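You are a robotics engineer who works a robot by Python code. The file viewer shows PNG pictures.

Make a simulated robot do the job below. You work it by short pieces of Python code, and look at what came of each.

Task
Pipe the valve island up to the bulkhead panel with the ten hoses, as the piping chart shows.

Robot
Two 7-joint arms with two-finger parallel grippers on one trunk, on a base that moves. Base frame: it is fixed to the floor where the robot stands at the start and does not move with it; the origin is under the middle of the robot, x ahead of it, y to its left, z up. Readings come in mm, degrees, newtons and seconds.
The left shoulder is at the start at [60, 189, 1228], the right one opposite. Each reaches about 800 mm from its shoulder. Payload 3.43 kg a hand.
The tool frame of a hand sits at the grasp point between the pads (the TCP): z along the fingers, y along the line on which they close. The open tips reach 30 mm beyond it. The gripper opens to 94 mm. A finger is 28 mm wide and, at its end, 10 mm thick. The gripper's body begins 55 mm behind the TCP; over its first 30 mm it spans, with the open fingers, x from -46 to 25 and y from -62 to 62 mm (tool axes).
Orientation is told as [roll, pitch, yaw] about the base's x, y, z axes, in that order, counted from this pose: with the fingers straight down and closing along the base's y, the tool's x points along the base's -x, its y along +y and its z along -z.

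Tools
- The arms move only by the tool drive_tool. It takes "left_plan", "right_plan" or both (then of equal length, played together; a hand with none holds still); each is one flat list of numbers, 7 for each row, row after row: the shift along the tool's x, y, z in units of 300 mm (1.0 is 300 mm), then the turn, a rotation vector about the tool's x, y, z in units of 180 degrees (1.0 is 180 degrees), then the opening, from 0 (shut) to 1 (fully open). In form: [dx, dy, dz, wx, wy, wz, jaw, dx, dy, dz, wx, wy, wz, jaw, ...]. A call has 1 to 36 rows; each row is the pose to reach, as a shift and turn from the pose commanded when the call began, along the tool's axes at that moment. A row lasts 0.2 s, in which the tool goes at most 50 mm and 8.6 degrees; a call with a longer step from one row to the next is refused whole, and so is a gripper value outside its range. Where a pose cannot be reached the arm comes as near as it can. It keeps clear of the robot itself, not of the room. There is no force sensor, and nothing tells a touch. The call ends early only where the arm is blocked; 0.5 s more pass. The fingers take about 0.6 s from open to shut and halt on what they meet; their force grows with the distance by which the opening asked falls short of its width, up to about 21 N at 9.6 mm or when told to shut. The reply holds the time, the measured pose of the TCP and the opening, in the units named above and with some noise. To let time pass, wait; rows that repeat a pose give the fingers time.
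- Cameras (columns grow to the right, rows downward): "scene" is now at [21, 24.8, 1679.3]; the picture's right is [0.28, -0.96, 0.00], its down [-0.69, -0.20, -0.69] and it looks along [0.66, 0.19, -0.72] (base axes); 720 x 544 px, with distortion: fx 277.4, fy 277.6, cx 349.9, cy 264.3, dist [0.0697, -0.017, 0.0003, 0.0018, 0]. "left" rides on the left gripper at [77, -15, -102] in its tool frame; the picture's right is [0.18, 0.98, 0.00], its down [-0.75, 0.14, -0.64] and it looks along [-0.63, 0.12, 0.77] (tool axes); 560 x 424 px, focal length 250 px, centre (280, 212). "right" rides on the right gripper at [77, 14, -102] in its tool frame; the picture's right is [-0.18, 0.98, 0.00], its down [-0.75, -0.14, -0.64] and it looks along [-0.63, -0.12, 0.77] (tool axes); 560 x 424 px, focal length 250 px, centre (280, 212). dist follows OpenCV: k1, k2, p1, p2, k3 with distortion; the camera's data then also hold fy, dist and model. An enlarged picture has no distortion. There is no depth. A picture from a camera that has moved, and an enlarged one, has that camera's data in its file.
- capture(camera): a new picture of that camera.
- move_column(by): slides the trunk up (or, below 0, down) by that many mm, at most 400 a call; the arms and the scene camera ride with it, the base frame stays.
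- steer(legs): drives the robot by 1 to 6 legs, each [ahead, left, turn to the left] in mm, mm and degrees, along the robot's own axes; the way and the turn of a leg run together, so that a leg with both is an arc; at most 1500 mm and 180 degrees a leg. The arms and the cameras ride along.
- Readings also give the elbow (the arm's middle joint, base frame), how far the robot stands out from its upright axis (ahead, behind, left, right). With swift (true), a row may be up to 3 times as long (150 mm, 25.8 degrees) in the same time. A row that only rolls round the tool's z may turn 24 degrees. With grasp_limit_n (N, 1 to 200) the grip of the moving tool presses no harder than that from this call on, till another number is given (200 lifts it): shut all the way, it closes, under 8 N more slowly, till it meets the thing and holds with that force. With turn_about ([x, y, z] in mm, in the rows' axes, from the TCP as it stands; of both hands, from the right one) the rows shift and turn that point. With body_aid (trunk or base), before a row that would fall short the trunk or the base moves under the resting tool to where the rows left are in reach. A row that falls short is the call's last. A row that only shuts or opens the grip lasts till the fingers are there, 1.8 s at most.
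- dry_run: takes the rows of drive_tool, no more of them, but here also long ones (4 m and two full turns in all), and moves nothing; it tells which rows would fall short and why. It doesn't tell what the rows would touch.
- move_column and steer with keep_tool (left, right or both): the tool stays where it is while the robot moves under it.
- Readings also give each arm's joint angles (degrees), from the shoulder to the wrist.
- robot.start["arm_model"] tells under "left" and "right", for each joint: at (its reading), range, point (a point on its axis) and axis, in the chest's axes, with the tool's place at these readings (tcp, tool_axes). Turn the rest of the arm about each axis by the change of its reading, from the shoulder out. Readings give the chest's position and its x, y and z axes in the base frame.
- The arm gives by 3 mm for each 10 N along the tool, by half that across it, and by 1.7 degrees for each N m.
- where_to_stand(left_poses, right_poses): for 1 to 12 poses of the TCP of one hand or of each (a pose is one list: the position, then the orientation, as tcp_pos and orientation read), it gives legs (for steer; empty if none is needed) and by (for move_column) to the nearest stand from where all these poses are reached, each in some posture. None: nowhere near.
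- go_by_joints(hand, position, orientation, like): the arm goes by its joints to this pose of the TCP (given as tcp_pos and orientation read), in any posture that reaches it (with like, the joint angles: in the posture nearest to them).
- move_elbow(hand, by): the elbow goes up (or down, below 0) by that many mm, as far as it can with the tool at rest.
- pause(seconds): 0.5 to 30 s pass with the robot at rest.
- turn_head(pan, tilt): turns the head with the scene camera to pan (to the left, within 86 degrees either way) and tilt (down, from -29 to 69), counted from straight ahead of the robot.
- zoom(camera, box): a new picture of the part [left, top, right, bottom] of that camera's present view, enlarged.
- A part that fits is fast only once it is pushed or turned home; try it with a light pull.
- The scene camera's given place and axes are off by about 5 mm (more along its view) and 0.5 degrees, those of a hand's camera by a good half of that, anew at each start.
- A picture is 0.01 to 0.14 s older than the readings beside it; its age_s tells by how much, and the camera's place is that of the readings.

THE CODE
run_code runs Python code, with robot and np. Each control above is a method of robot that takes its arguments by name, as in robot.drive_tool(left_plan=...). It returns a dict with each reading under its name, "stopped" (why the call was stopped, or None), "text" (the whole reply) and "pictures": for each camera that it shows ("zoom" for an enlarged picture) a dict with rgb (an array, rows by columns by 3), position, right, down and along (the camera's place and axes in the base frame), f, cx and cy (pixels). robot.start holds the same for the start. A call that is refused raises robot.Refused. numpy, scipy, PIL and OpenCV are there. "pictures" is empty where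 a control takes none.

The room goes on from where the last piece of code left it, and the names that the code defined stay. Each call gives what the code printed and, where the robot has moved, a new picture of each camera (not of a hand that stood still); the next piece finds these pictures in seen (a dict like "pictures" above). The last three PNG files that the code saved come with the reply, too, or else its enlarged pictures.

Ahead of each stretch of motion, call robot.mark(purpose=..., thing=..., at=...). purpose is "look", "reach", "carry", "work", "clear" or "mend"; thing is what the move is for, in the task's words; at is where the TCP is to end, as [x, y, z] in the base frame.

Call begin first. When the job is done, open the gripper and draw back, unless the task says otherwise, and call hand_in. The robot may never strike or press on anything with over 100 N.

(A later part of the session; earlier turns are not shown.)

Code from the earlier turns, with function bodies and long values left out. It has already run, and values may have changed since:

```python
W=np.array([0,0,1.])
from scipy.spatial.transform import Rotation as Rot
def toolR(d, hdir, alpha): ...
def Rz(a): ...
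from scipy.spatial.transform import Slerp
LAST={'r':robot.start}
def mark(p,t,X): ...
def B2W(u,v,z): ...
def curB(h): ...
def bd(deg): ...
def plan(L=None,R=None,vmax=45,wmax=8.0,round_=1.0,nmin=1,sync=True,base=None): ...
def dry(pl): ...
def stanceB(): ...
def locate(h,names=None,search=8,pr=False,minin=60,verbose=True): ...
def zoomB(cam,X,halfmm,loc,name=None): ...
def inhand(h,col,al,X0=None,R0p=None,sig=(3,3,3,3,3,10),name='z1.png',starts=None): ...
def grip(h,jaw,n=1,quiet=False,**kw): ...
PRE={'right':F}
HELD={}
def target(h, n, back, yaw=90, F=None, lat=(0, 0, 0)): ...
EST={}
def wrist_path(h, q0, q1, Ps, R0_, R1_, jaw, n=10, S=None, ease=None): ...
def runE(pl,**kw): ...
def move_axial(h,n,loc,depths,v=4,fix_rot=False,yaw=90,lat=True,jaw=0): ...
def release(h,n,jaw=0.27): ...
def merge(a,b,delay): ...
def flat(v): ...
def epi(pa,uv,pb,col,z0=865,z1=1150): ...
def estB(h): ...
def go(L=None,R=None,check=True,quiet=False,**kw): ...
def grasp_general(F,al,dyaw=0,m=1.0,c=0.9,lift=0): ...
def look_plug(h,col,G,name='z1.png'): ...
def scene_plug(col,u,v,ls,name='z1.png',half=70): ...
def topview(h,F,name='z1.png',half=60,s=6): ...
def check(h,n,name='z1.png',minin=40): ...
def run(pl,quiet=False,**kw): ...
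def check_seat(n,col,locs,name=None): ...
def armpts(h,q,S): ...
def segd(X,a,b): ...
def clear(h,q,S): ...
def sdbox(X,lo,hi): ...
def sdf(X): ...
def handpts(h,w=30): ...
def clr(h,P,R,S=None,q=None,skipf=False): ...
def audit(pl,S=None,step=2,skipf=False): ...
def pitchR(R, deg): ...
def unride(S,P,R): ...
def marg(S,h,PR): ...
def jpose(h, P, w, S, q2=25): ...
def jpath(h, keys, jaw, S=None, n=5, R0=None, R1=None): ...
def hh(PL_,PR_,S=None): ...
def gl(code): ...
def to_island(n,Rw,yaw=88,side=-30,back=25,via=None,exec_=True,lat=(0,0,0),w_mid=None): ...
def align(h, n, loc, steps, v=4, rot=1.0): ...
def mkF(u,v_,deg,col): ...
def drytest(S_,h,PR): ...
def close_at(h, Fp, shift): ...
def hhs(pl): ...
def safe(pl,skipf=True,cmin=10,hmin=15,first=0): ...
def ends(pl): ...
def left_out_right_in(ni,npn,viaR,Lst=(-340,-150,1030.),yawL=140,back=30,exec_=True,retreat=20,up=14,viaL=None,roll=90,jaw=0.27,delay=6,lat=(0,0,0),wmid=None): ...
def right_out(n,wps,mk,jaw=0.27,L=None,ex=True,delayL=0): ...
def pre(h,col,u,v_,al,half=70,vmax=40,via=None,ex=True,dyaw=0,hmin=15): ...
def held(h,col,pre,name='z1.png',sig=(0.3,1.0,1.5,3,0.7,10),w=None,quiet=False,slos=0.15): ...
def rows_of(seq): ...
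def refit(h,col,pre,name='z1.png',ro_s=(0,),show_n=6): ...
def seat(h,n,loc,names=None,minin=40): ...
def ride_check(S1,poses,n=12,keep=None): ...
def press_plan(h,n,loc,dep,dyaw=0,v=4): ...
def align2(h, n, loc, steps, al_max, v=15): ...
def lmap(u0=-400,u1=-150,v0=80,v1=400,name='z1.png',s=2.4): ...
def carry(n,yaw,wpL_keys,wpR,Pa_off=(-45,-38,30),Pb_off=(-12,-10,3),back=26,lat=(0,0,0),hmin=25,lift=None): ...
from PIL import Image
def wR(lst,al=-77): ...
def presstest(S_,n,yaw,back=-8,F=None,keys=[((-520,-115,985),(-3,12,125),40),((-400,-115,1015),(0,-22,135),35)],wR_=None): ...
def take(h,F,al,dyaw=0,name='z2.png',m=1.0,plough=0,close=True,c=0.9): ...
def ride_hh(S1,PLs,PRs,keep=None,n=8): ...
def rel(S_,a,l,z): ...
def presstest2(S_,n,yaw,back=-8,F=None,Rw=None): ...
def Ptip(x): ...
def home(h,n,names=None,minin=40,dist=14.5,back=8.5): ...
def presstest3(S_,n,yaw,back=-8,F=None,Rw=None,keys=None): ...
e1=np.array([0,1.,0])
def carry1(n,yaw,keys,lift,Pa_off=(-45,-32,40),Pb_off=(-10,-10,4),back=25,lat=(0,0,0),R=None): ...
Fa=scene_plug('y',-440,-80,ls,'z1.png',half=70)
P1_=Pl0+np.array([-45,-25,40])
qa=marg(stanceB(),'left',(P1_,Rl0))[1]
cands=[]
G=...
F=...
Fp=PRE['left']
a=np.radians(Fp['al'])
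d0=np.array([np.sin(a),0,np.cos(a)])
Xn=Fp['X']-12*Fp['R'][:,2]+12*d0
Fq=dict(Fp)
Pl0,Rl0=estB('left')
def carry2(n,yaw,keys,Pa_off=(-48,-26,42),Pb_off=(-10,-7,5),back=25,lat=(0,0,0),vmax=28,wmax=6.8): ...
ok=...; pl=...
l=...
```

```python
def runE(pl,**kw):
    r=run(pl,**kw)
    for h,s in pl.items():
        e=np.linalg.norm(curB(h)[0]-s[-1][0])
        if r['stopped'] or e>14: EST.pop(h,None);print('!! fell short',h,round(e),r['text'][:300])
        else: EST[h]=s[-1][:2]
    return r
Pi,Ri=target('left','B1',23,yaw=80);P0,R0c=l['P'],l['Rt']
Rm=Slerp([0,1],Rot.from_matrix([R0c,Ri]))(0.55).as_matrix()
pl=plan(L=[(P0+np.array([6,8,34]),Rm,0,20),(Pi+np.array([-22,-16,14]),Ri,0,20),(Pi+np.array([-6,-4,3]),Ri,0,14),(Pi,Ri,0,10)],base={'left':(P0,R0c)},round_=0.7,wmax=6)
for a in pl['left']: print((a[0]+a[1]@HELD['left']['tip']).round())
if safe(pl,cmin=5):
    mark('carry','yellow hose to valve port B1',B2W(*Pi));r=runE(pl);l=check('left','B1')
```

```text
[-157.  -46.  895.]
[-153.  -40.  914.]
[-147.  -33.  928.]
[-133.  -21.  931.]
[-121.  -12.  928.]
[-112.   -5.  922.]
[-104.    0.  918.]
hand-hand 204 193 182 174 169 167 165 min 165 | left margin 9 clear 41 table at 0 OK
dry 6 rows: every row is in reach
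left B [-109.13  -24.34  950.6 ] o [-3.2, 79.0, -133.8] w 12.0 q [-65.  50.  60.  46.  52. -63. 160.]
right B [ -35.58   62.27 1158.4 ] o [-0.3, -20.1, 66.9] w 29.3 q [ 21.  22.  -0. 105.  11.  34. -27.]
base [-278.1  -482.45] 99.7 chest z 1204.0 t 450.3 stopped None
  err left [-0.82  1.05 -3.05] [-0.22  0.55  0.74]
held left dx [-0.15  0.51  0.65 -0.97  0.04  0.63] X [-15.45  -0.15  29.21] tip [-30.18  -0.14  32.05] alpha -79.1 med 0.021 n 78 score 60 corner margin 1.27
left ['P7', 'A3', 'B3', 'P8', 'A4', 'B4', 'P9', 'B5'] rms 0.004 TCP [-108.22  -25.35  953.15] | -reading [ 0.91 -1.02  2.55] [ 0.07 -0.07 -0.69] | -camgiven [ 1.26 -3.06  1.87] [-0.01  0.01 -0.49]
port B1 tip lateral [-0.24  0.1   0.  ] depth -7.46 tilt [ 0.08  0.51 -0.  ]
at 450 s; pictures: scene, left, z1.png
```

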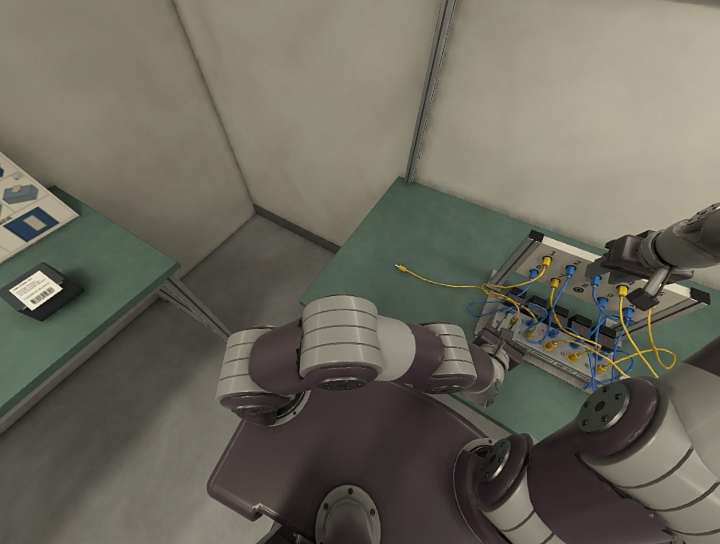

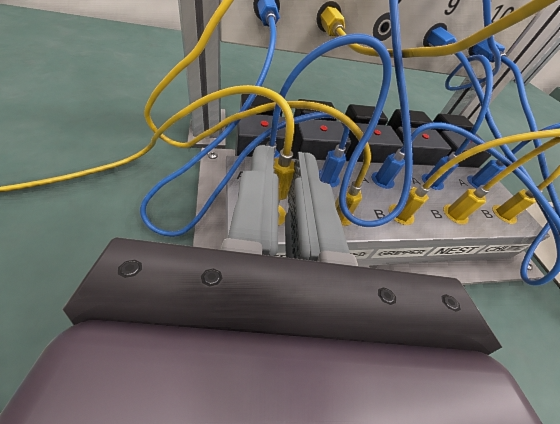

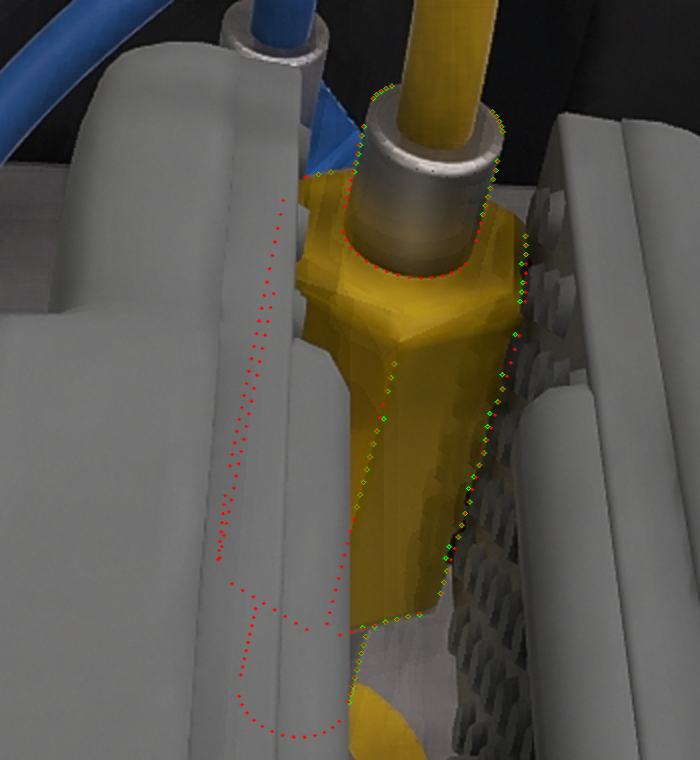

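```python
if 'every row' in dry(move_axial('left','B1',l,[-1.5,7,22],v=3.5))['text']:
    l,ok=seat('left','B1',l);print(ok)
    Image.fromarray(check_seat('B1','y',[('left',l)])).save('z2.png')
    ls=locate('scene',minin=40,verbose=False);pB=zoomB('scene',np.array([-280,40,900.]),220,ls,'z3.png')
    Fb=scene_plug('y',-450,45,ls,None,half=70)
```

```text
dry 9 rows: every row is in reach
held left dx [-0.18  0.42  0.54 -0.41  0.09  0.52] X [-15.32  -0.18  29.28] tip [-30.02  -0.15  32.26] alpha -78.5 med 0.026 n 73 score 53 corner margin 1.15
left ['A2', 'B2', 'A3', 'B3', 'A4', 'B4', 'P9', 'A5', 'B5', 'P10'] rms 0.005 TCP [-107.77  -25.42  940.83] | -reading [-0.49 -0.93  2.13] [-0.04 -0.08 -0.5 ] | -camgiven [-0.46 -2.28  2.32] [-0.04 -0.12 -0.55]
port B1 tip lateral [0.17 0.47 0.  ] depth 4.62 tilt [ 0.92  0.33 -0.  ]
port B1 tip lateral [0.17 0.47 0.  ] depth 4.62 tilt [ 0.92  0.33 -0.  ]
held left dx [-0.22  0.42  0.51 -0.24  0.02  0.44] X [-15.29  -0.22  29.28] tip [-29.98  -0.21  32.3 ] alpha -78.4 med 0.029 n 63 score 43 corner margin 1.12
left ['A2', 'B2', 'A3', 'A4', 'B4', 'P9', 'A5', 'B5', 'P10'] rms 0.015 TCP [-107.88  -25.83  930.47] | -reading [ 0.47 -0.8   2.77] [ 0.15 -0.09 -0.63] | -camgiven [ 0.87 -1.46  0.42] [-0.1  -0.05 -0.55]
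port B1 tip lateral [0.06 0.59 0.  ] depth 14.58 tilt [ 1.85  0.15 -0.  ]
port B1 tip lateral [0.06 0.59 0.  ] depth 14.58 tilt [ 1.85  0.15 -0.  ]
commanded-actual [-0.09  0.38 -6.28]
held left dx [-0.26  0.43  0.52 -0.28 -0.12  0.28] X [-15.31  -0.26  29.27] tip [-30.    -0.29  32.28] alpha -78.4 med 0.034 n 67 score 44 corner margin 1.14
left ['A2', 'B2', 'A3', 'B3', 'A4', 'B4', 'P9', 'B5', 'P10'] rms 0.005 TCP [-107.93  -25.24  931.  ] | -reading [ 1.81 -0.18  1.8 ] [ 0.24 -0.13 -0.78] | -camgiven [ 0.76 -1.74  0.87] [ 0.04 -0.07 -0.55]
port B1 tip lateral [-0.07  0.48  0.  ] depth 14.58 tilt [ 0.77  0.56 -0.  ]
port B1 tip lateral [-0.07  0.48  0.  ] depth 14.58 tilt [ 0.77  0.56 -0.  ]
left B [-109.74  -25.06  929.2 ] o [-3.3, 78.8, -133.8] w 12.0 q [-65.  55.  58.  43.  52. -63. 160.]
right B [ -35.36   62.28 1157.  ] o [-0.3, -20.1, 66.9] w 29.3 q [ 21.  22.  -0. 105.  11.  34. -27.]
base [-278.02 -482.4 ] 99.7 chest z 1204.2 t 453.3 stopped None
commanded-actual [-0.04 -0.21  1.7 ] moved [-0.05  0.59  0.53]
True
B1 seat dx [ 0.05  0.07 -0.41 -0.35  0.82 10.11] n 76 score 45 med 0.049
[[-437.   48.  178.  408.]]
X [-437.07   48.53  871.  ] deg 180.7 roll -5.0 pitch 0.0 med 0.079 [155] score 76
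at 453 s; pictures: scene, left, z1.png, z2.png, z3.png
```

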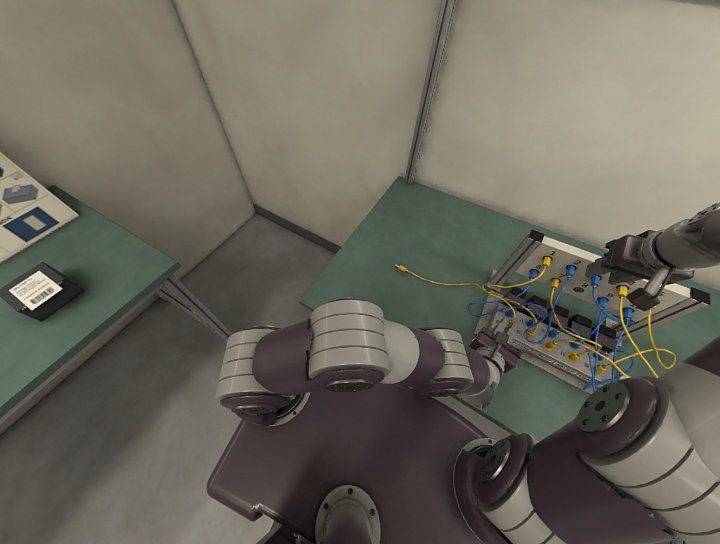

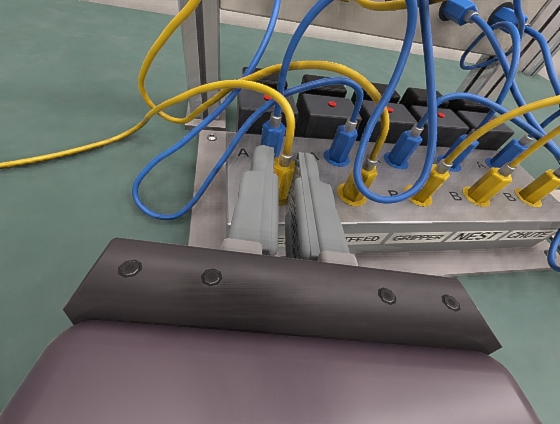

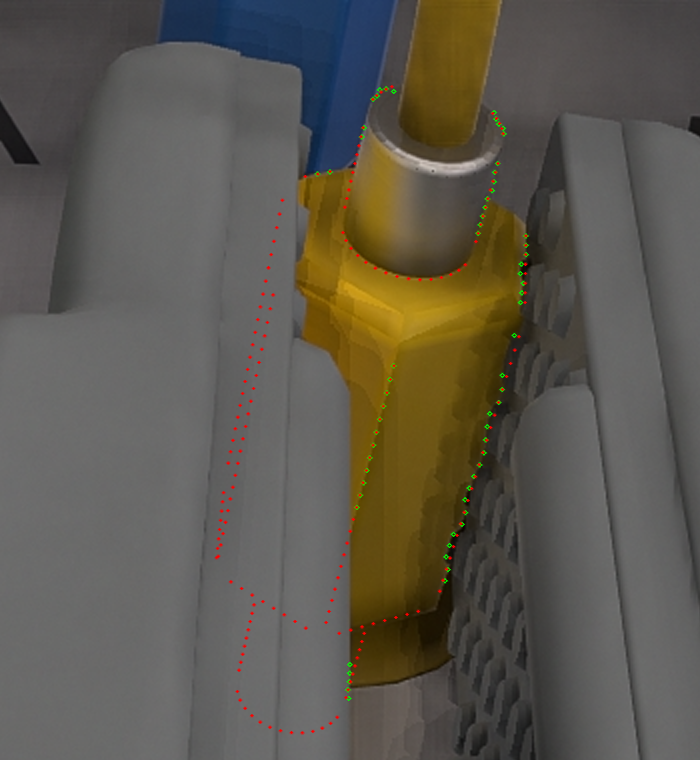

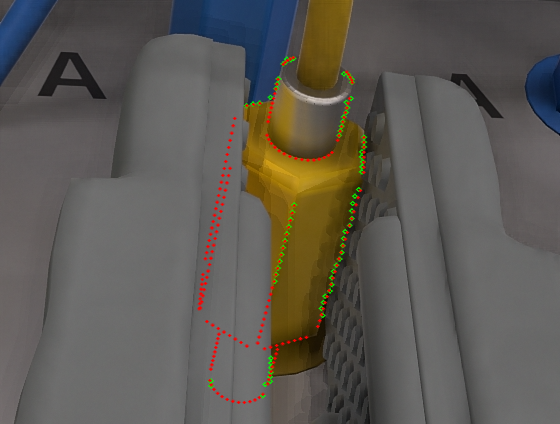

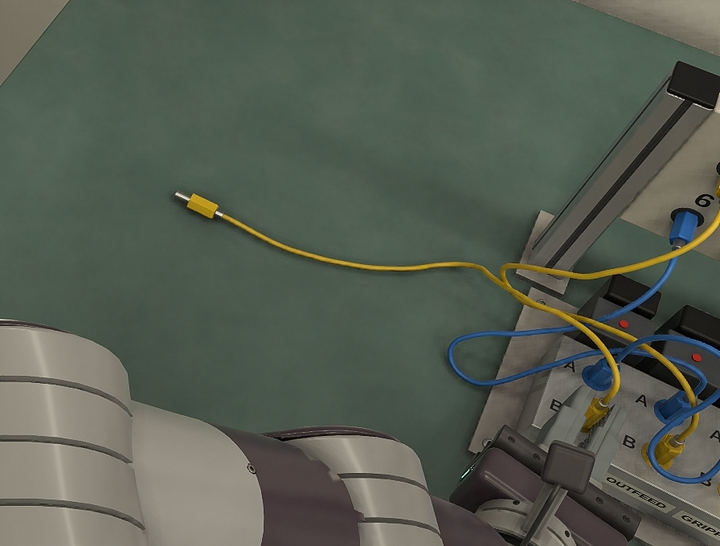

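```python
S=stanceB()
def Fstar(al,m=0.5,c=0.2):
    F0=mkF(0,0,180,'y');P,R=grasp_general(F0,al,m=m,c=c);X=R.T@(F0['X']-P);Rp=R.T@F0['R'];return dict(X=X,R=Rp,tip=X+15*Rp[:,2],al=al)
for al in(-45,-48,-52,-56):
    G=grasp_general(Fb,al,m=0.5,c=0.2);m,q=marg(S,'right',G);Fs_=Fstar(al)
    T=target('right','P8',0,F=Fs_);T2=target('right','P8',75,F=Fs_)
    print(al,Fs_['X'].round(1),'pick',int(m),q.round(),clr('right',*G,S,q,True),'P8',int(marg(S,'right',T)[0]),marg(S,'right',T)[1].round(),int(marg(S,'right',T2)[0]),clr('right',*T,skipf=True),'cam',(T[0]+T[1]@np.array([77,14,-102.])).round())
pB=zoomB('scene',np.array([0,20,1000.]),130,ls,'z1.png')
pL=zoomB('left',np.array([0,10,1000.]),90,l,'z2.png')
```

```text
-45 [-5.6  0.  39.1] pick 12 [ -10.   80.  -13.   86.   80.   43. -140.] (np.float64(23.295188014586984), 'table') P8 47 [ 25.  29.  30.  98. -29. -23.  16.] 35 (np.float64(38.036659402887025), 'panel') cam [ -14.  -17. 1035.]
-48 [-6.8 -0.  38.8] pick 14 [ -11.   77.   -9.   84.   77.   40. -137.] (np.float64(30.44470913910891), 'table') P8 47 [ 25.  29.  29.  96. -34. -18.  21.] 35 (np.float64(33.65546712522634), 'panel') cam [ -14.  -16. 1042.]
-52 [-8.3  0.  38.1] pick 17 [ -12.   74.   -5.   82.   71.   37. -130.] (np.float64(39.73556731457859), 'table') P8 48 [ 25.  32.  23.  98. -44. -13.  32.] 36 (np.float64(27.674881287265862), 'panel') cam [ -14.  -13. 1052.]
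-56 [-9.8 -0.  37.1] pick 20 [ -14.   71.   -1.   78.   64.   35. -123.] (np.float64(48.70862791131583), 'table') P8 42 [ 24.  35.  17.  98. -67.  -9.  55.] 38 (np.float64(21.562194473252134), 'panel') cam [ -14.   -9. 1061.]
at 453 s; pictures: z1.png, z2.png
```

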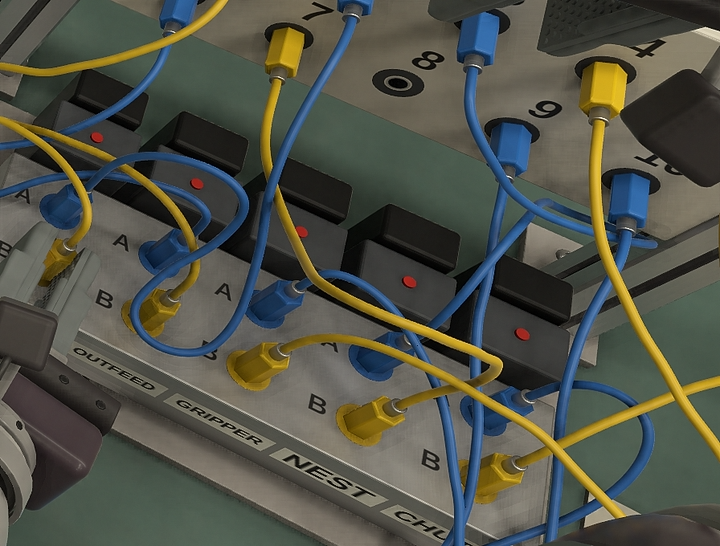

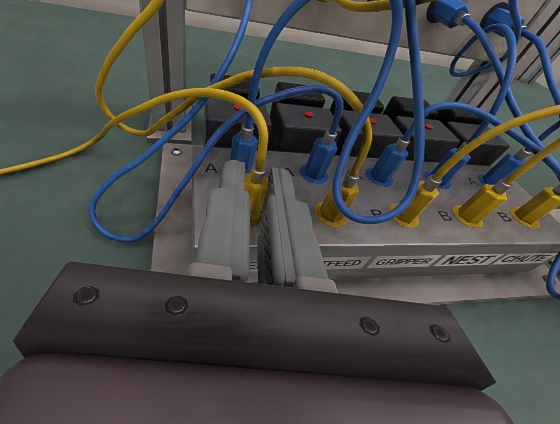

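```python
AL=-48
Pl0,Rl0=EST['left'];Pl0=Pl0-3*W;q0=np.array(LAST['r']['left_joint angles']);S=stanceB()
Pb=Pl0-20*flat(Rl0[:,2])+14*W;Pc=Pb+np.array([-40,-22,42]);qc=marg(S,'left',(Pc,Rl0))[1]
wpL=[(Pb,Rl0,0.27,15),(Pc,Rl0,0.3,35)]+jpath('left',[(Pc,qc[4:],qc[1]),((-360,-100,1040),(25,-40,150),20),((-620,-130,1060),(5,-30,135),20)],0.32,R0=Rl0,n=5)
plL=plan(L=wpL,base={'left':(Pl0,Rl0)},round_=0.7,vmax=45);plL['left'][0]=(Pl0,Rl0,0.27);plL['left']=[(P,R,max(j,0.27)) for P,R,j in plL['left']]
G=grasp_general(Fb,AL,m=0.5,c=0.2);Pv=G[0]+np.array([18,0,75]);Rv=toolR(bd(178),W,-62)
wpR=[(np.array([-200,55,1150.]),toolR(bd(135),W,-70),0.32),(np.array([-340,50,1060.]),toolR(bd(168),W,-66),0.32),(Pv,Rv,0.32,30)]
plR=plan(R=wpR,base={'right':estB('right')},vmax=42)
for delay in(6,8,10):
    pl=merge(plL,plR,delay);ok=safe(pl,cmin=3,hmin=40)
    if ok: break
for i,(a,b) in enumerate(zip(pl['left'],pl['right'])): print(i,a[0].round(),b[0].round(),int(hh(a[:2],b[:2])),marg(S,'left',a[:2])[1].round()[4:],marg(S,'right',b[:2])[1].round()[4:])
print(hh(pl['left'][-1][:2],G))
```

```text
hand-hand 181 181 179 178 177 174 176 166 157 154 157 162 162 164 172 187 212 207 201 198 min 154 | left margin 10 clear 30 table at 0 | right margin 18 clear 79 panel at 13 OK
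dry 19 rows: every row is in reach
0 [-108.  -25.  930.] [ -35.   62. 1160.] 181 [ 51. -64. 162.] [ 11.  35. -27.]
1 [-110.  -37.  938.] [ -35.   62. 1160.] 181 [ 53. -63. 159.] [ 11.  35. -27.]
2 [-119.  -49.  952.] [ -35.   62. 1160.] 179 [ 53. -64. 160.] [ 11.  35. -27.]
3 [-140.  -61.  973.] [ -35.   62. 1160.] 178 [ 53. -63. 160.] [ 11.  35. -27.]
4 [-160.  -69.  988.] [ -35.   62. 1160.] 177 [ 52. -62. 159.] [ 11.  35. -27.]
5 [-180.  -72.  993.] [ -35.   62. 1160.] 174 [ 50. -59. 157.] [ 11.  35. -27.]
6 [-205.  -76. 1000.] [ -35.   62. 1160.] 176 [ 49. -54. 153.] [ 11.  35. -27.]
7 [-240.  -81. 1009.] [ -68.   61. 1158.] 166 [ 46. -48. 149.] [ 14.  35. -33.]
8 [-280.  -87. 1019.] [-102.   59. 1156.] 157 [ 40. -44. 148.] [ 16.  35. -38.]
9 [-321.  -94. 1030.] [-135.   58. 1154.] 154 [ 34. -40. 148.] [ 17.  36. -43.]
10 [-363. -100. 1039.] [-168.   56. 1152.] 157 [ 29. -35. 145.] [ 19.  37. -48.]
11 [-406. -105. 1044.] [-201.   55. 1145.] 162 [ 26. -32. 142.] [ 21.  37. -53.]
12 [-449. -110. 1047.] [-233.   54. 1129.] 162 [ 22. -30. 141.] [ 24.  36. -60.]
13 [-491. -115. 1050.] [-265.   53. 1108.] 164 [ 19. -27. 138.] [ 29.  35. -69.]
14 [-534. -120. 1053.] [-296.   52. 1088.] 172 [ 15. -26. 136.] [ 32.  35. -76.]
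15 [-577. -125. 1057.] [-326.   51. 1067.] 187 [ 11. -24. 135.] [ 35.  35. -83.]
16 [-620. -130. 1060.] [-348.   50. 1045.] 212 [  6. -24. 134.] [ 38.  35. -89.]
17 [-620. -130. 1060.] [-361.   50. 1020.] 207 [  6. -24. 134.] [ 42.  34. -95.]
18 [-620. -130. 1060.] [-375.   49.  996.] 201 [  6. -24. 134.] [  46.   34. -100.]
19 [-620. -130. 1060.] [-388.   49.  971.] 198 [  6. -24. 134.] [  49.   34. -105.]
227.9971323619717
at 453 s; pictures: scene
```

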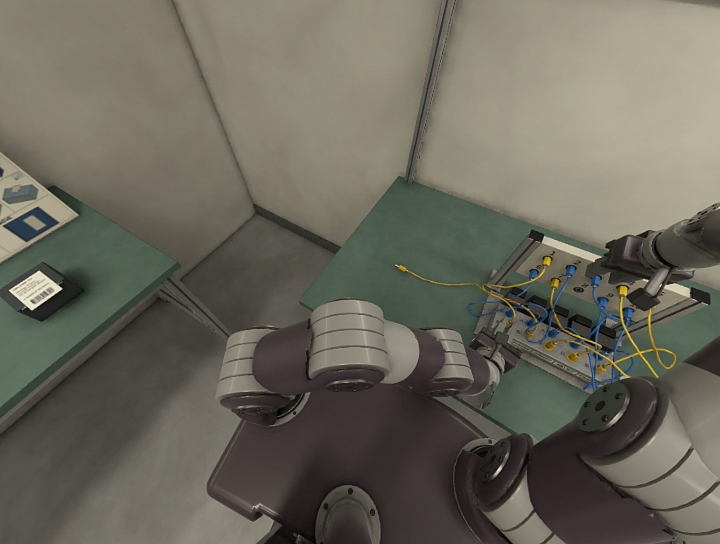

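```python
mark('clear','hose in valve port B1',B2W(*pl['left'][-1][0]));release('left','B1',0.27)
r=runE({'left':pl['left'][:4]})
ll=locate('left',minin=30)
ims=[check_seat(n,c_,[('left',ll)]) for n,c_ in(('B1','y'),('A1','b'),('B2','y'),('A2','b'))]
Image.fromarray(np.vstack([np.hstack(ims[:2]),np.hstack(ims[2:])])).save('z3.png')
pL=zoomB('left',np.array([-10,10,1000.]),110,ll,'z2.png')
ls=locate('scene',minin=40,verbose=False);pB=zoomB('scene',np.array([0,20,1000.]),130,ls,'z1.png')
```

```text
left B [-141.08  -60.47  970.1 ] o [-1.1, 79.0, -132.0] w 25.2 q [-67.  52.  37.  83.  49. -73. 173.]
right B [ -35.8    61.66 1157.8 ] o [-0.3, -20.1, 66.9] w 29.3 q [ 21.  22.   0. 105.  11.  34. -27.]
base [-278.1  -482.45] 99.7 chest z 1203.6 t 455.9 stopped None
  err left [-1.34  0.28 -3.36] [-0.15 -0.32  0.43]
left ['A1', 'B1', 'P6', 'A2', 'B2', 'P7', 'A3', 'B3', 'P8', 'B4', 'P9', 'A5', 'B5', 'P10'] rms 0.007 TCP [-139.89  -60.98  972.55] | -reading [ 1.2  -0.51  2.45] [ 0.05 -0.11 -0.69] | -camgiven [ 0.04 -2.28  1.03] [ 0.04 -0.11 -0.63]
B1 seat dx [-0.12  0.03 -0.53 -0.43  0.06 12.28] n 88 score 61 med 0.023
A1 seat dx [-0.09 -0.05 -0.01 -0.69 -0.75 37.8 ] n 133 score 92 med 0.038
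B2 seat dx [-0.35  0.16  0.3   0.45 -0.98 12.61] n 104 score 60 med 0.056
A2 seat dx [ 0.01  0.32 -0.34 -0.17 -0.14  9.92] n 125 score 91 med 0.031
at 456 s; pictures: scene, left, z3.png, z2.png, z1.png
```

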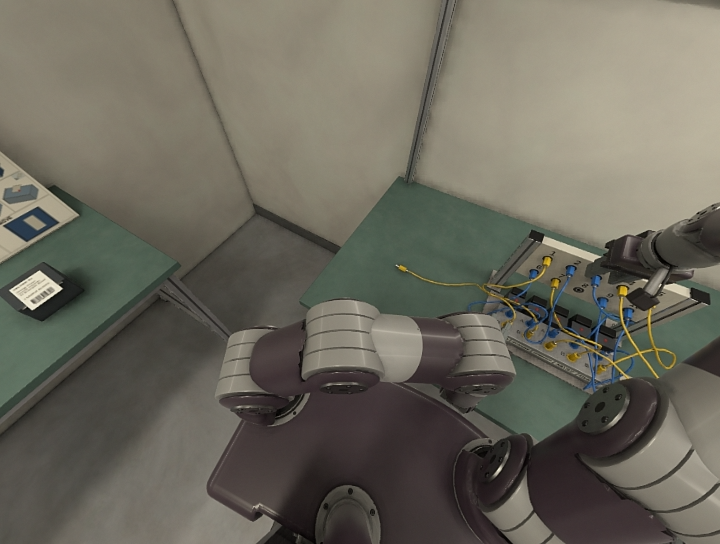

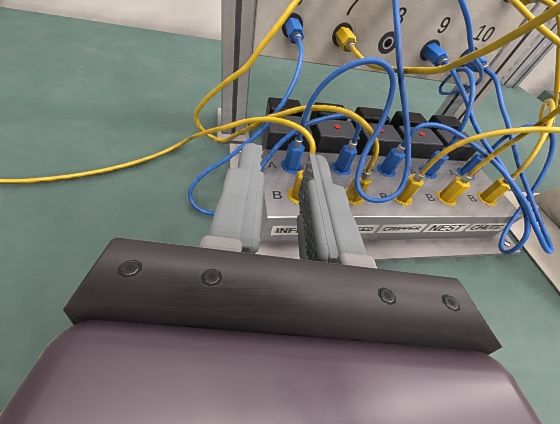

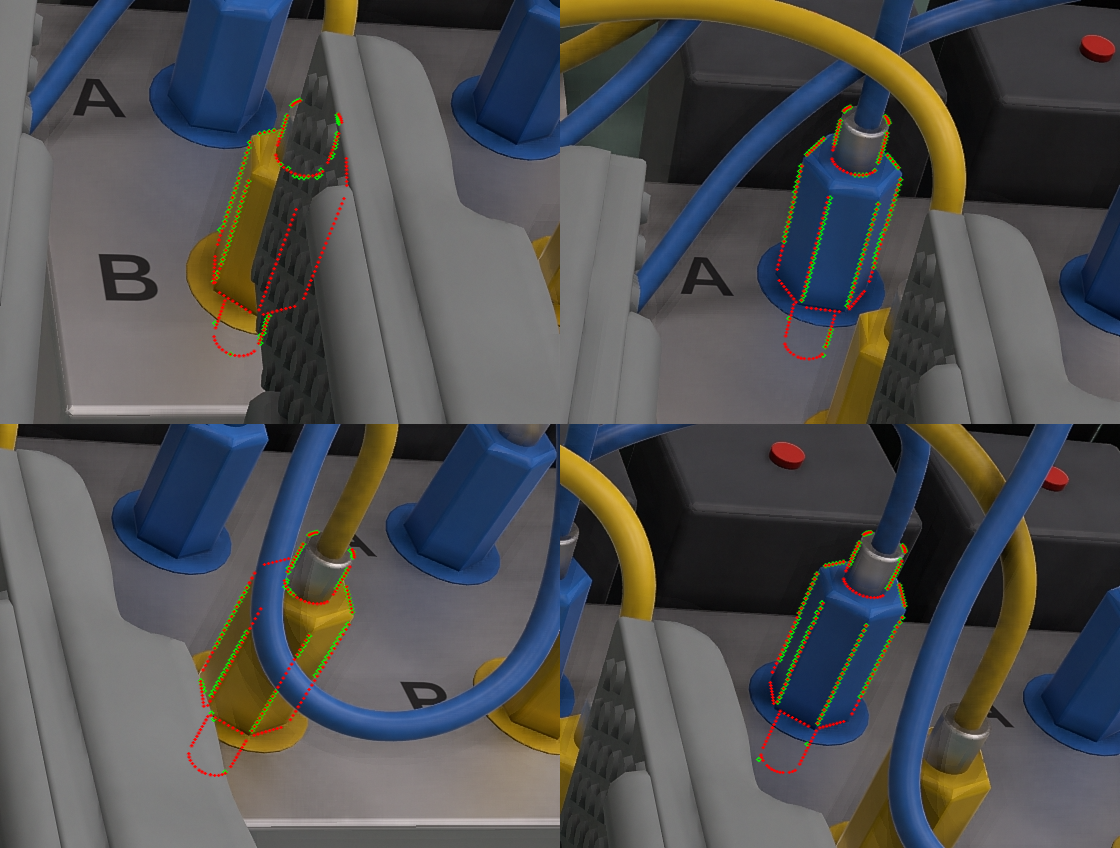

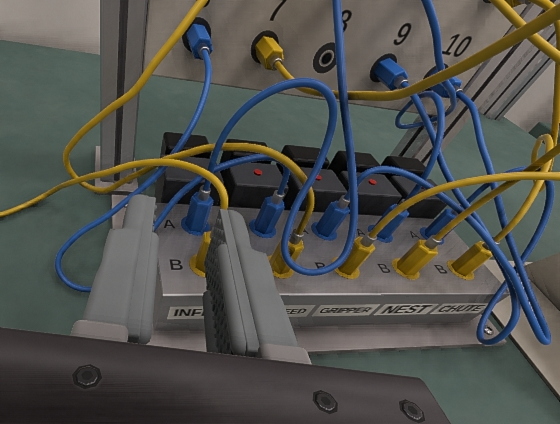

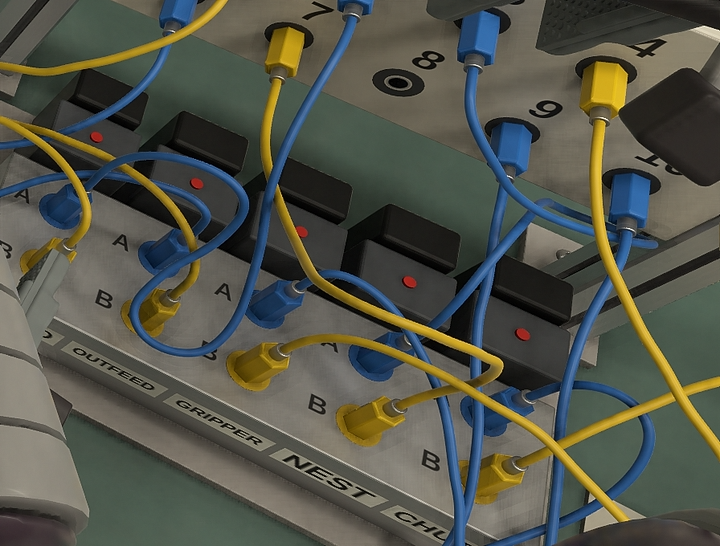

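```python
print('P7 yellow')
for uv in [(270,120),(268,170),(282,222),(312,272),(360,308),(420,335),(470,352),(497,370),(450,390)]:
    print(uv,[tuple(int(a) for a in x) for x in epi(pB,uv,pL,'y',920,1080)])
print('P2 blue')
for uv in [(335,50),(295,122),(272,180),(258,250),(238,315),(185,353),(137,320),(160,275),(225,240),(240,195),(150,156)]:
    print(uv,[tuple(int(a) for a in x) for x in epi(pB,uv,pL,'b',920,1080)])
print('P3 blue')
pR=zoomB('right',np.array([30,90,1020.]),70,locate('right',minin=30,verbose=False),'z2.png')
for uv in [(470,100),(478,135),(495,172),(525,205),(570,228),(620,243)]:
    print(uv,[tuple(int(a) for a in x) for x in epi(pB,uv,pR,'b',940,1080)])
rest={'left':pl['left'][3:],'right':pl['right'][3:]}
if 'every row' in dry(rest)['text']:
    mark('reach','last plug of the yellow hose',B2W(*G[0]));runE(rest)
    F=look_plug('right','y',Fb);ls=locate('scene',minin=40,verbose=False)
```

```text
P7 yellow
(270, 120) []
(268, 170) [(-49, 50, 999), (-20, 108, 929)]
(282, 222) [(-45, 13, 1016), (-6, 84, 924)]
(312, 272) [(-46, -36, 1055)]
(360, 308) [(-21, -34, 1045)]
(420, 335) [(9, -24, 1031), (60, 49, 933)]
(470, 352) [(33, -13, 1021), (35, -10, 1018), (66, 31, 962), (72, 39, 951), (73, 41, 949), (74, 42, 947), (75, 43, 945), (76, 45, 943), (81, 51, 935), (82, 53, 933), (83, 55, 930), (84, 56, 928), (86, 58, 926), (87, 59, 924), (88, 61, 922)]
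(497, 370) [(49, -9, 1012), (54, -3, 1004), (69, 17, 978)]
(450, 390) [(37, -24, 1004), (55, -1, 972)]
P2 blue
(335, 50) [(-12, 184, 952)]
(295, 122) [(-57, 55, 1034), (-39, 92, 991)]
(272, 180) [(-52, 34, 1014), (-47, 44, 1001)]
(258, 250) [(-62, -27, 1041), (-40, 14, 987), (-14, 61, 923), (-13, 63, 920)]
(238, 315) [(-59, -56, 1032), (-54, -47, 1018), (-52, -43, 1013), (-50, -40, 1008), (-49, -38, 1006), (-33, -11, 966), (-31, -7, 961), (-18, 14, 930)]
(185, 353) [(-74, -83, 1029), (-67, -72, 1011), (-44, -33, 950), (-43, -32, 948), (-38, -22, 933)]
(137, 320) [(-100, -88, 1043), (-97, -83, 1035), (-95, -80, 1030), (-85, -61, 1001), (-80, -51, 985), (-62, -18, 934)]
(160, 275) [(-98, -66, 1048), (-86, -43, 1014), (-71, -14, 972), (-67, -6, 961), (-54, 20, 923)]
(225, 240) [(-78, -36, 1050), (-72, -24, 1034), (-61, -2, 1005), (-49, 20, 974), (-45, 28, 963)]
(240, 195) [(-65, 14, 1019), (-61, 22, 1009), (-32, 80, 934)]
(150, 156) [(-98, 31, 996), (-81, 71, 945), (-78, 78, 935)]
P3 blue
(470, 100) [(2, 94, 1051)]
(478, 135) [(13, 86, 1041), (62, 172, 948)]
(495, 172) [(32, 86, 1022), (72, 153, 948)]
(525, 205) [(33, 55, 1045), (55, 89, 1006)]
(570, 228) [(82, 100, 993)]
(620, 243) [(64, 49, 1054), (73, 62, 1039), (75, 64, 1037), (77, 66, 1034), (78, 69, 1032), (80, 71, 1029), (82, 74, 1026), (83, 76, 1024), (87, 81, 1018), (88, 83, 1015), (90, 86, 1013), (92, 88, 1010), (94, 91, 1007), (111, 116, 979)]
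dry 16 rows: every row is in reach
left B [-619.4  -133.46 1057.7 ] o [-28.5, 26.8, -144.6] w 30.0 q [ 13.   2.  33. 131.   7. -25. 134.]
right B [-389.66   46.01  968.  ] o [-0.3, -28.0, 146.8] w 29.3 q [ -14.   51.   13.   79.   49.   34. -105.]
base [-278.1  -482.45] 99.7 chest z 1205.4 t 460.2 stopped None
  err left [ 0.6  -3.46 -2.3 ] [-0.05 -0.39  0.53]
  err right [-1.57 -2.87 -2.97] [ 0.26 -0.01  0.06]
X [-437.09   49.21  870.12] deg 181.0 roll 57.1 pitch 0.2 med 0.024 [185] score 146
at 460 s; pictures: scene, right, left, z2.png, z1.png
```

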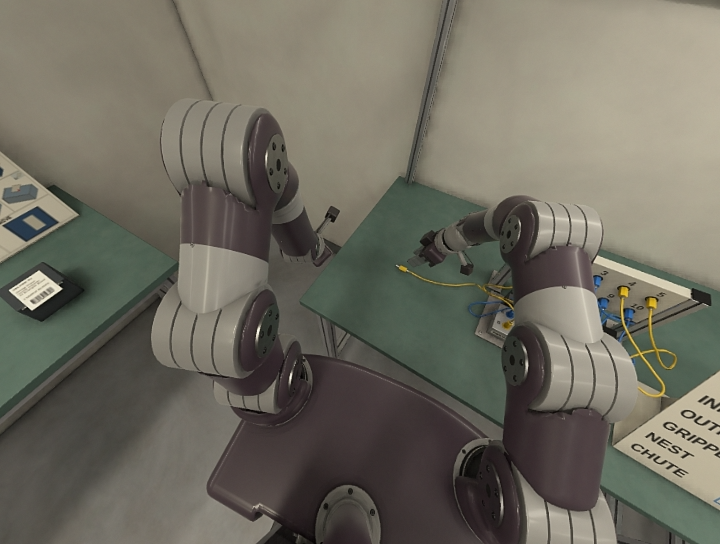

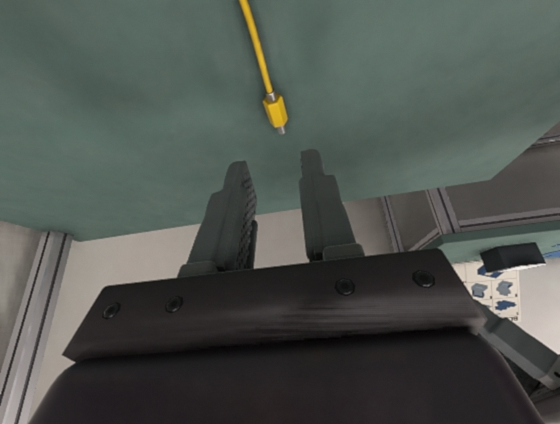

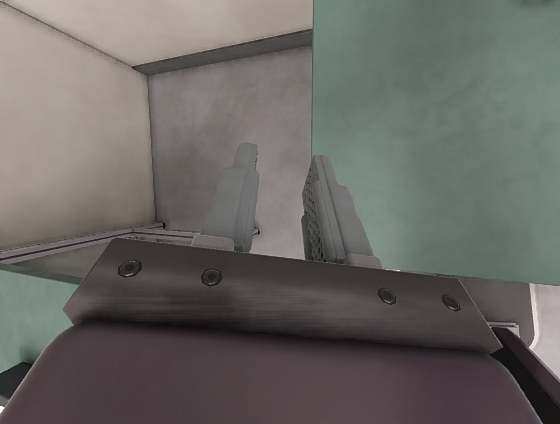

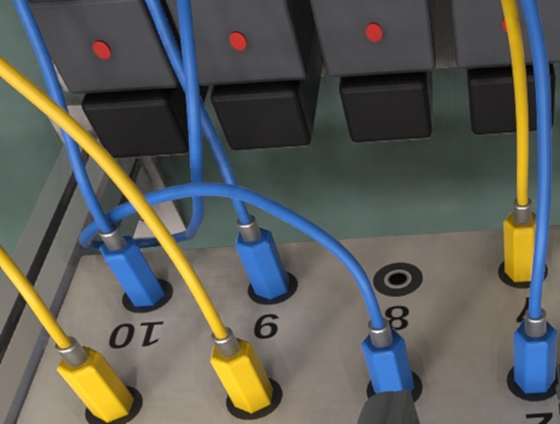

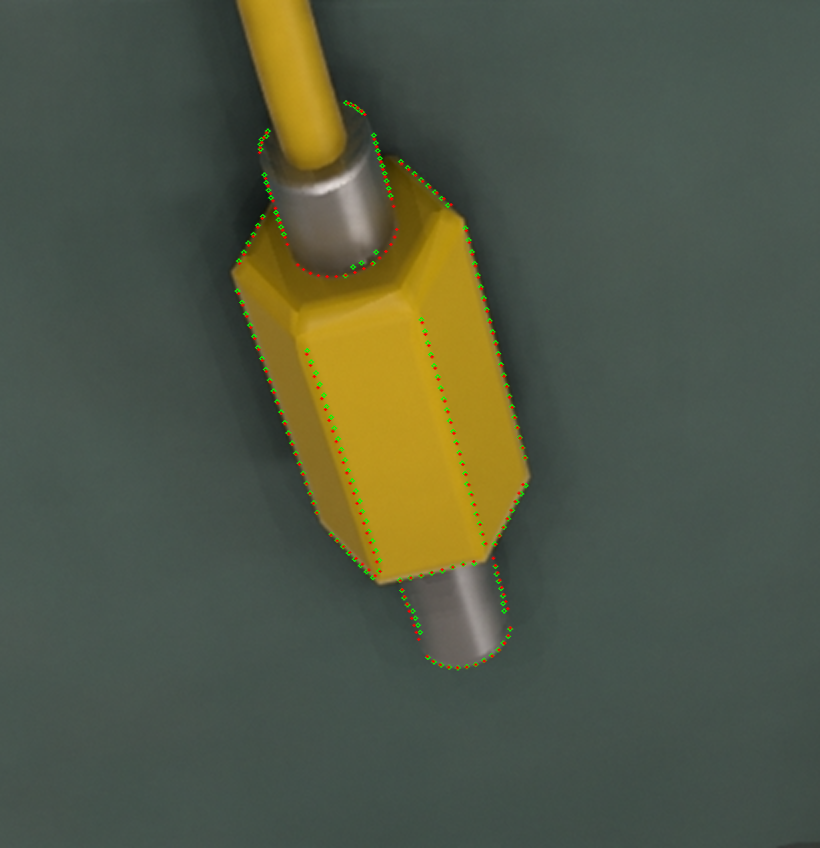

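```python
Pg,Rg=grasp_general(F,AL,m=0.7,c=0.3)
pl=plan(R=[(Pg+np.array([3,0,28]),Rg,0.27,25),(Pg+6*W,Rg,0.27,12)],base={'right':estB('right')},round_=0.6)
if safe(pl):
    runE(pl);Pn=Pg+6*W
    Fp=inhand('right','y',AL,Rg.T@(F['X']-Pn),Rg.T@F['R'],sig=(2,2,2,1,1,5),name='z1.png');Fp['col']='y';print('expected',Rg.T@(F['X']-Pn))
    def grip_geo(Fp):
        d=Fp['R'][:,2].copy();d[1]=0;d/=np.linalg.norm(d);up=np.array([-d[2],0,d[0]]);up*=-np.sign(up[2])
        cf,cl=np.array([-14,0,30.]),np.array([14,0,30.]);print('m %.2f'%((Fp['X']-cf)@d),'rear corner below axis %.2f'%((Fp['X']-cl)@up),'y %.2f'%Fp['X'][1]);return d,up
    grip_geo(Fp)
    ls=locate('scene',minin=30,verbose=False)
    if ls['C'] is None: ls=dict(C=ls['Cg'],R=ls['Rg'],view=ls['view'])
    zoomB('scene',F['X']+np.array([15,0,10.]),30,ls,'z2.png');
```

```text
hand-hand 198 206 216 221 226 min 198 | right margin 14 clear 35 table at 4 OK
dry 4 rows: every row is in reach
left B [-619.37 -133.32 1057.8 ] o [-28.5, 26.8, -144.7] w 30.0 q [ 13.   1.  35. 130.   6. -25. 134.]
right B [-407.     47.73  898.9 ] o [-0.1, -41.7, 150.2] w 25.6 q [ -11.   64.   16.   70.   74.   41. -134.]
base [-278.1  -482.45] 99.7 chest z 1206.2 t 461.5 stopped None
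  err right [-1.17 -2.04 -2.28] [ 0.09 -0.5   0.5 ]
inhand right dx [ 0.47  1.27  0.14 -0.41 -0.31  2.93] X [-3.3  -0.16 43.12] tip [-14.48  -0.28  53.11] alpha -48.2 med 0.007 n 134 score 129
expected [-2.29 -0.   44.02]
m 0.76 rear corner below axis 1.74 y -0.16
at 461 s; pictures: scene, right, z1.png, z2.png
```

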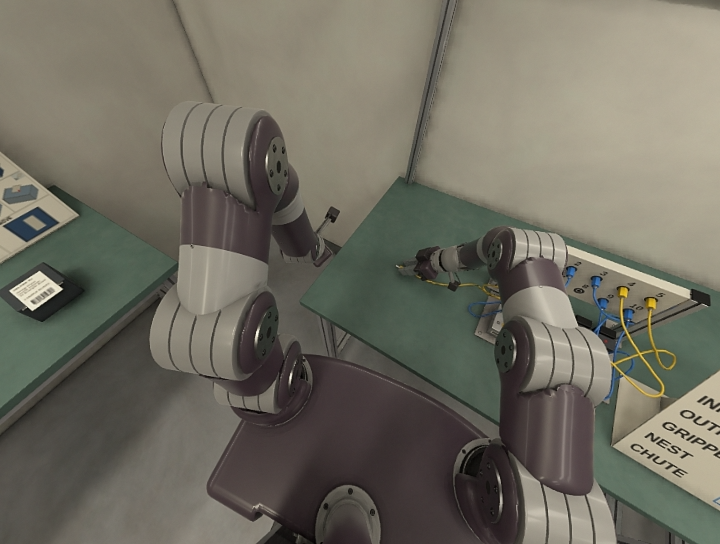

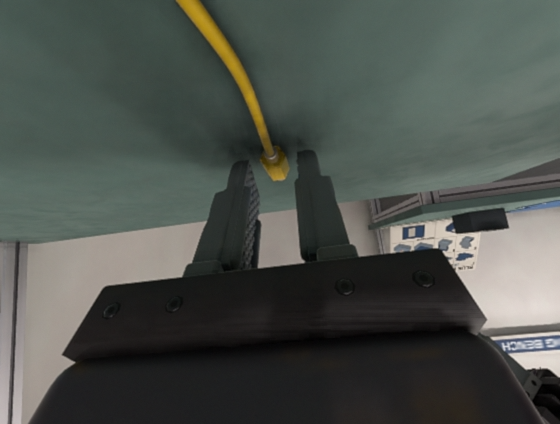

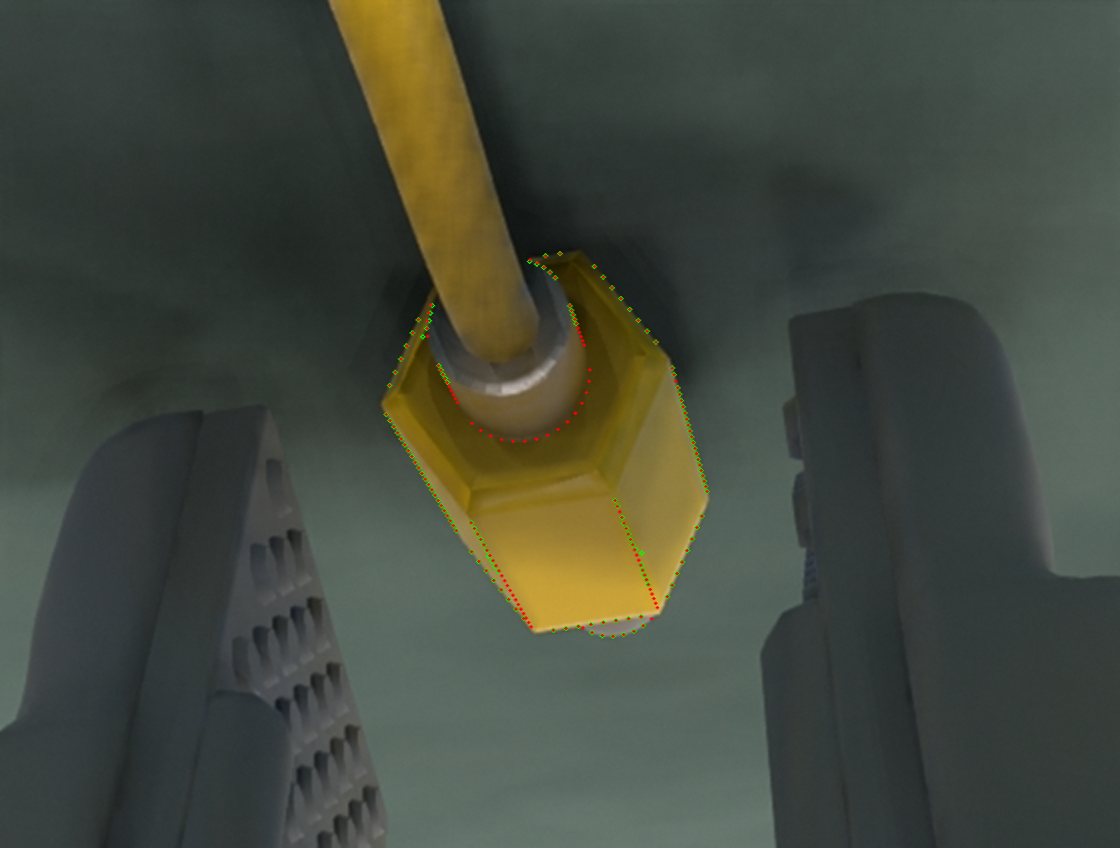

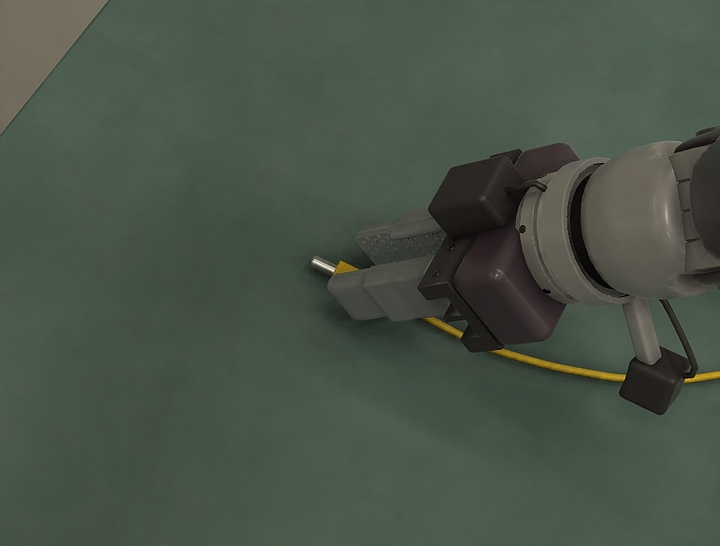

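```python
P,R=EST['right'];dv=-4.9*W
pl=plan(R=[(P+dv,R,0.27,5)],base={'right':(P,R)},round_=0);runE(pl,quiet=True)
Fp2=inhand('right','y',AL,Fp['X']-R.T@dv,Fp['R'],sig=(1,1,1,1,1,3),name=None);Fp2['col']='y';grip_geo(Fp2)
grip('right',0,n=2);PRE['right']=Fp2
HELD['right']=held('right','y',Fp2,name='z1.png');grip_geo(HELD['right'])
```

```text
inhand right dx [ 0.53 -0.88  0.67  0.01  0.09  0.13] X [-6.76  0.73 40.31] tip [-17.95   0.63  50.29] alpha -48.3 med 0.008 n 116 score 111
m 1.46 rear corner below axis 6.13 y 0.73
left B [-619.4  -133.46 1057.7 ] o [-28.5, 26.8, -144.7] w 30.0 q [ 13.   1.  35. 130.   6. -25. 134.]
right B [-406.49   50.15  894.  ] o [0.2, -42.1, 149.9] w 13.6 q [ -10.   66.   16.   69.   74.   41. -134.]
base [-278.1  -482.45] 99.7 chest z 1206.2 t 462.7 stopped None
held right dx [ 0.29  0.08  0.07  0.06  0.45 32.67] X [-6.87  0.29 40.29] tip [-18.05   0.41  50.29] alpha -48.2 med 0.025 n 72 score 57 corner margin 1.55
m 1.54 rear corner below axis 6.24 y 0.29
at 463 s; pictures: scene, right, z1.png
```

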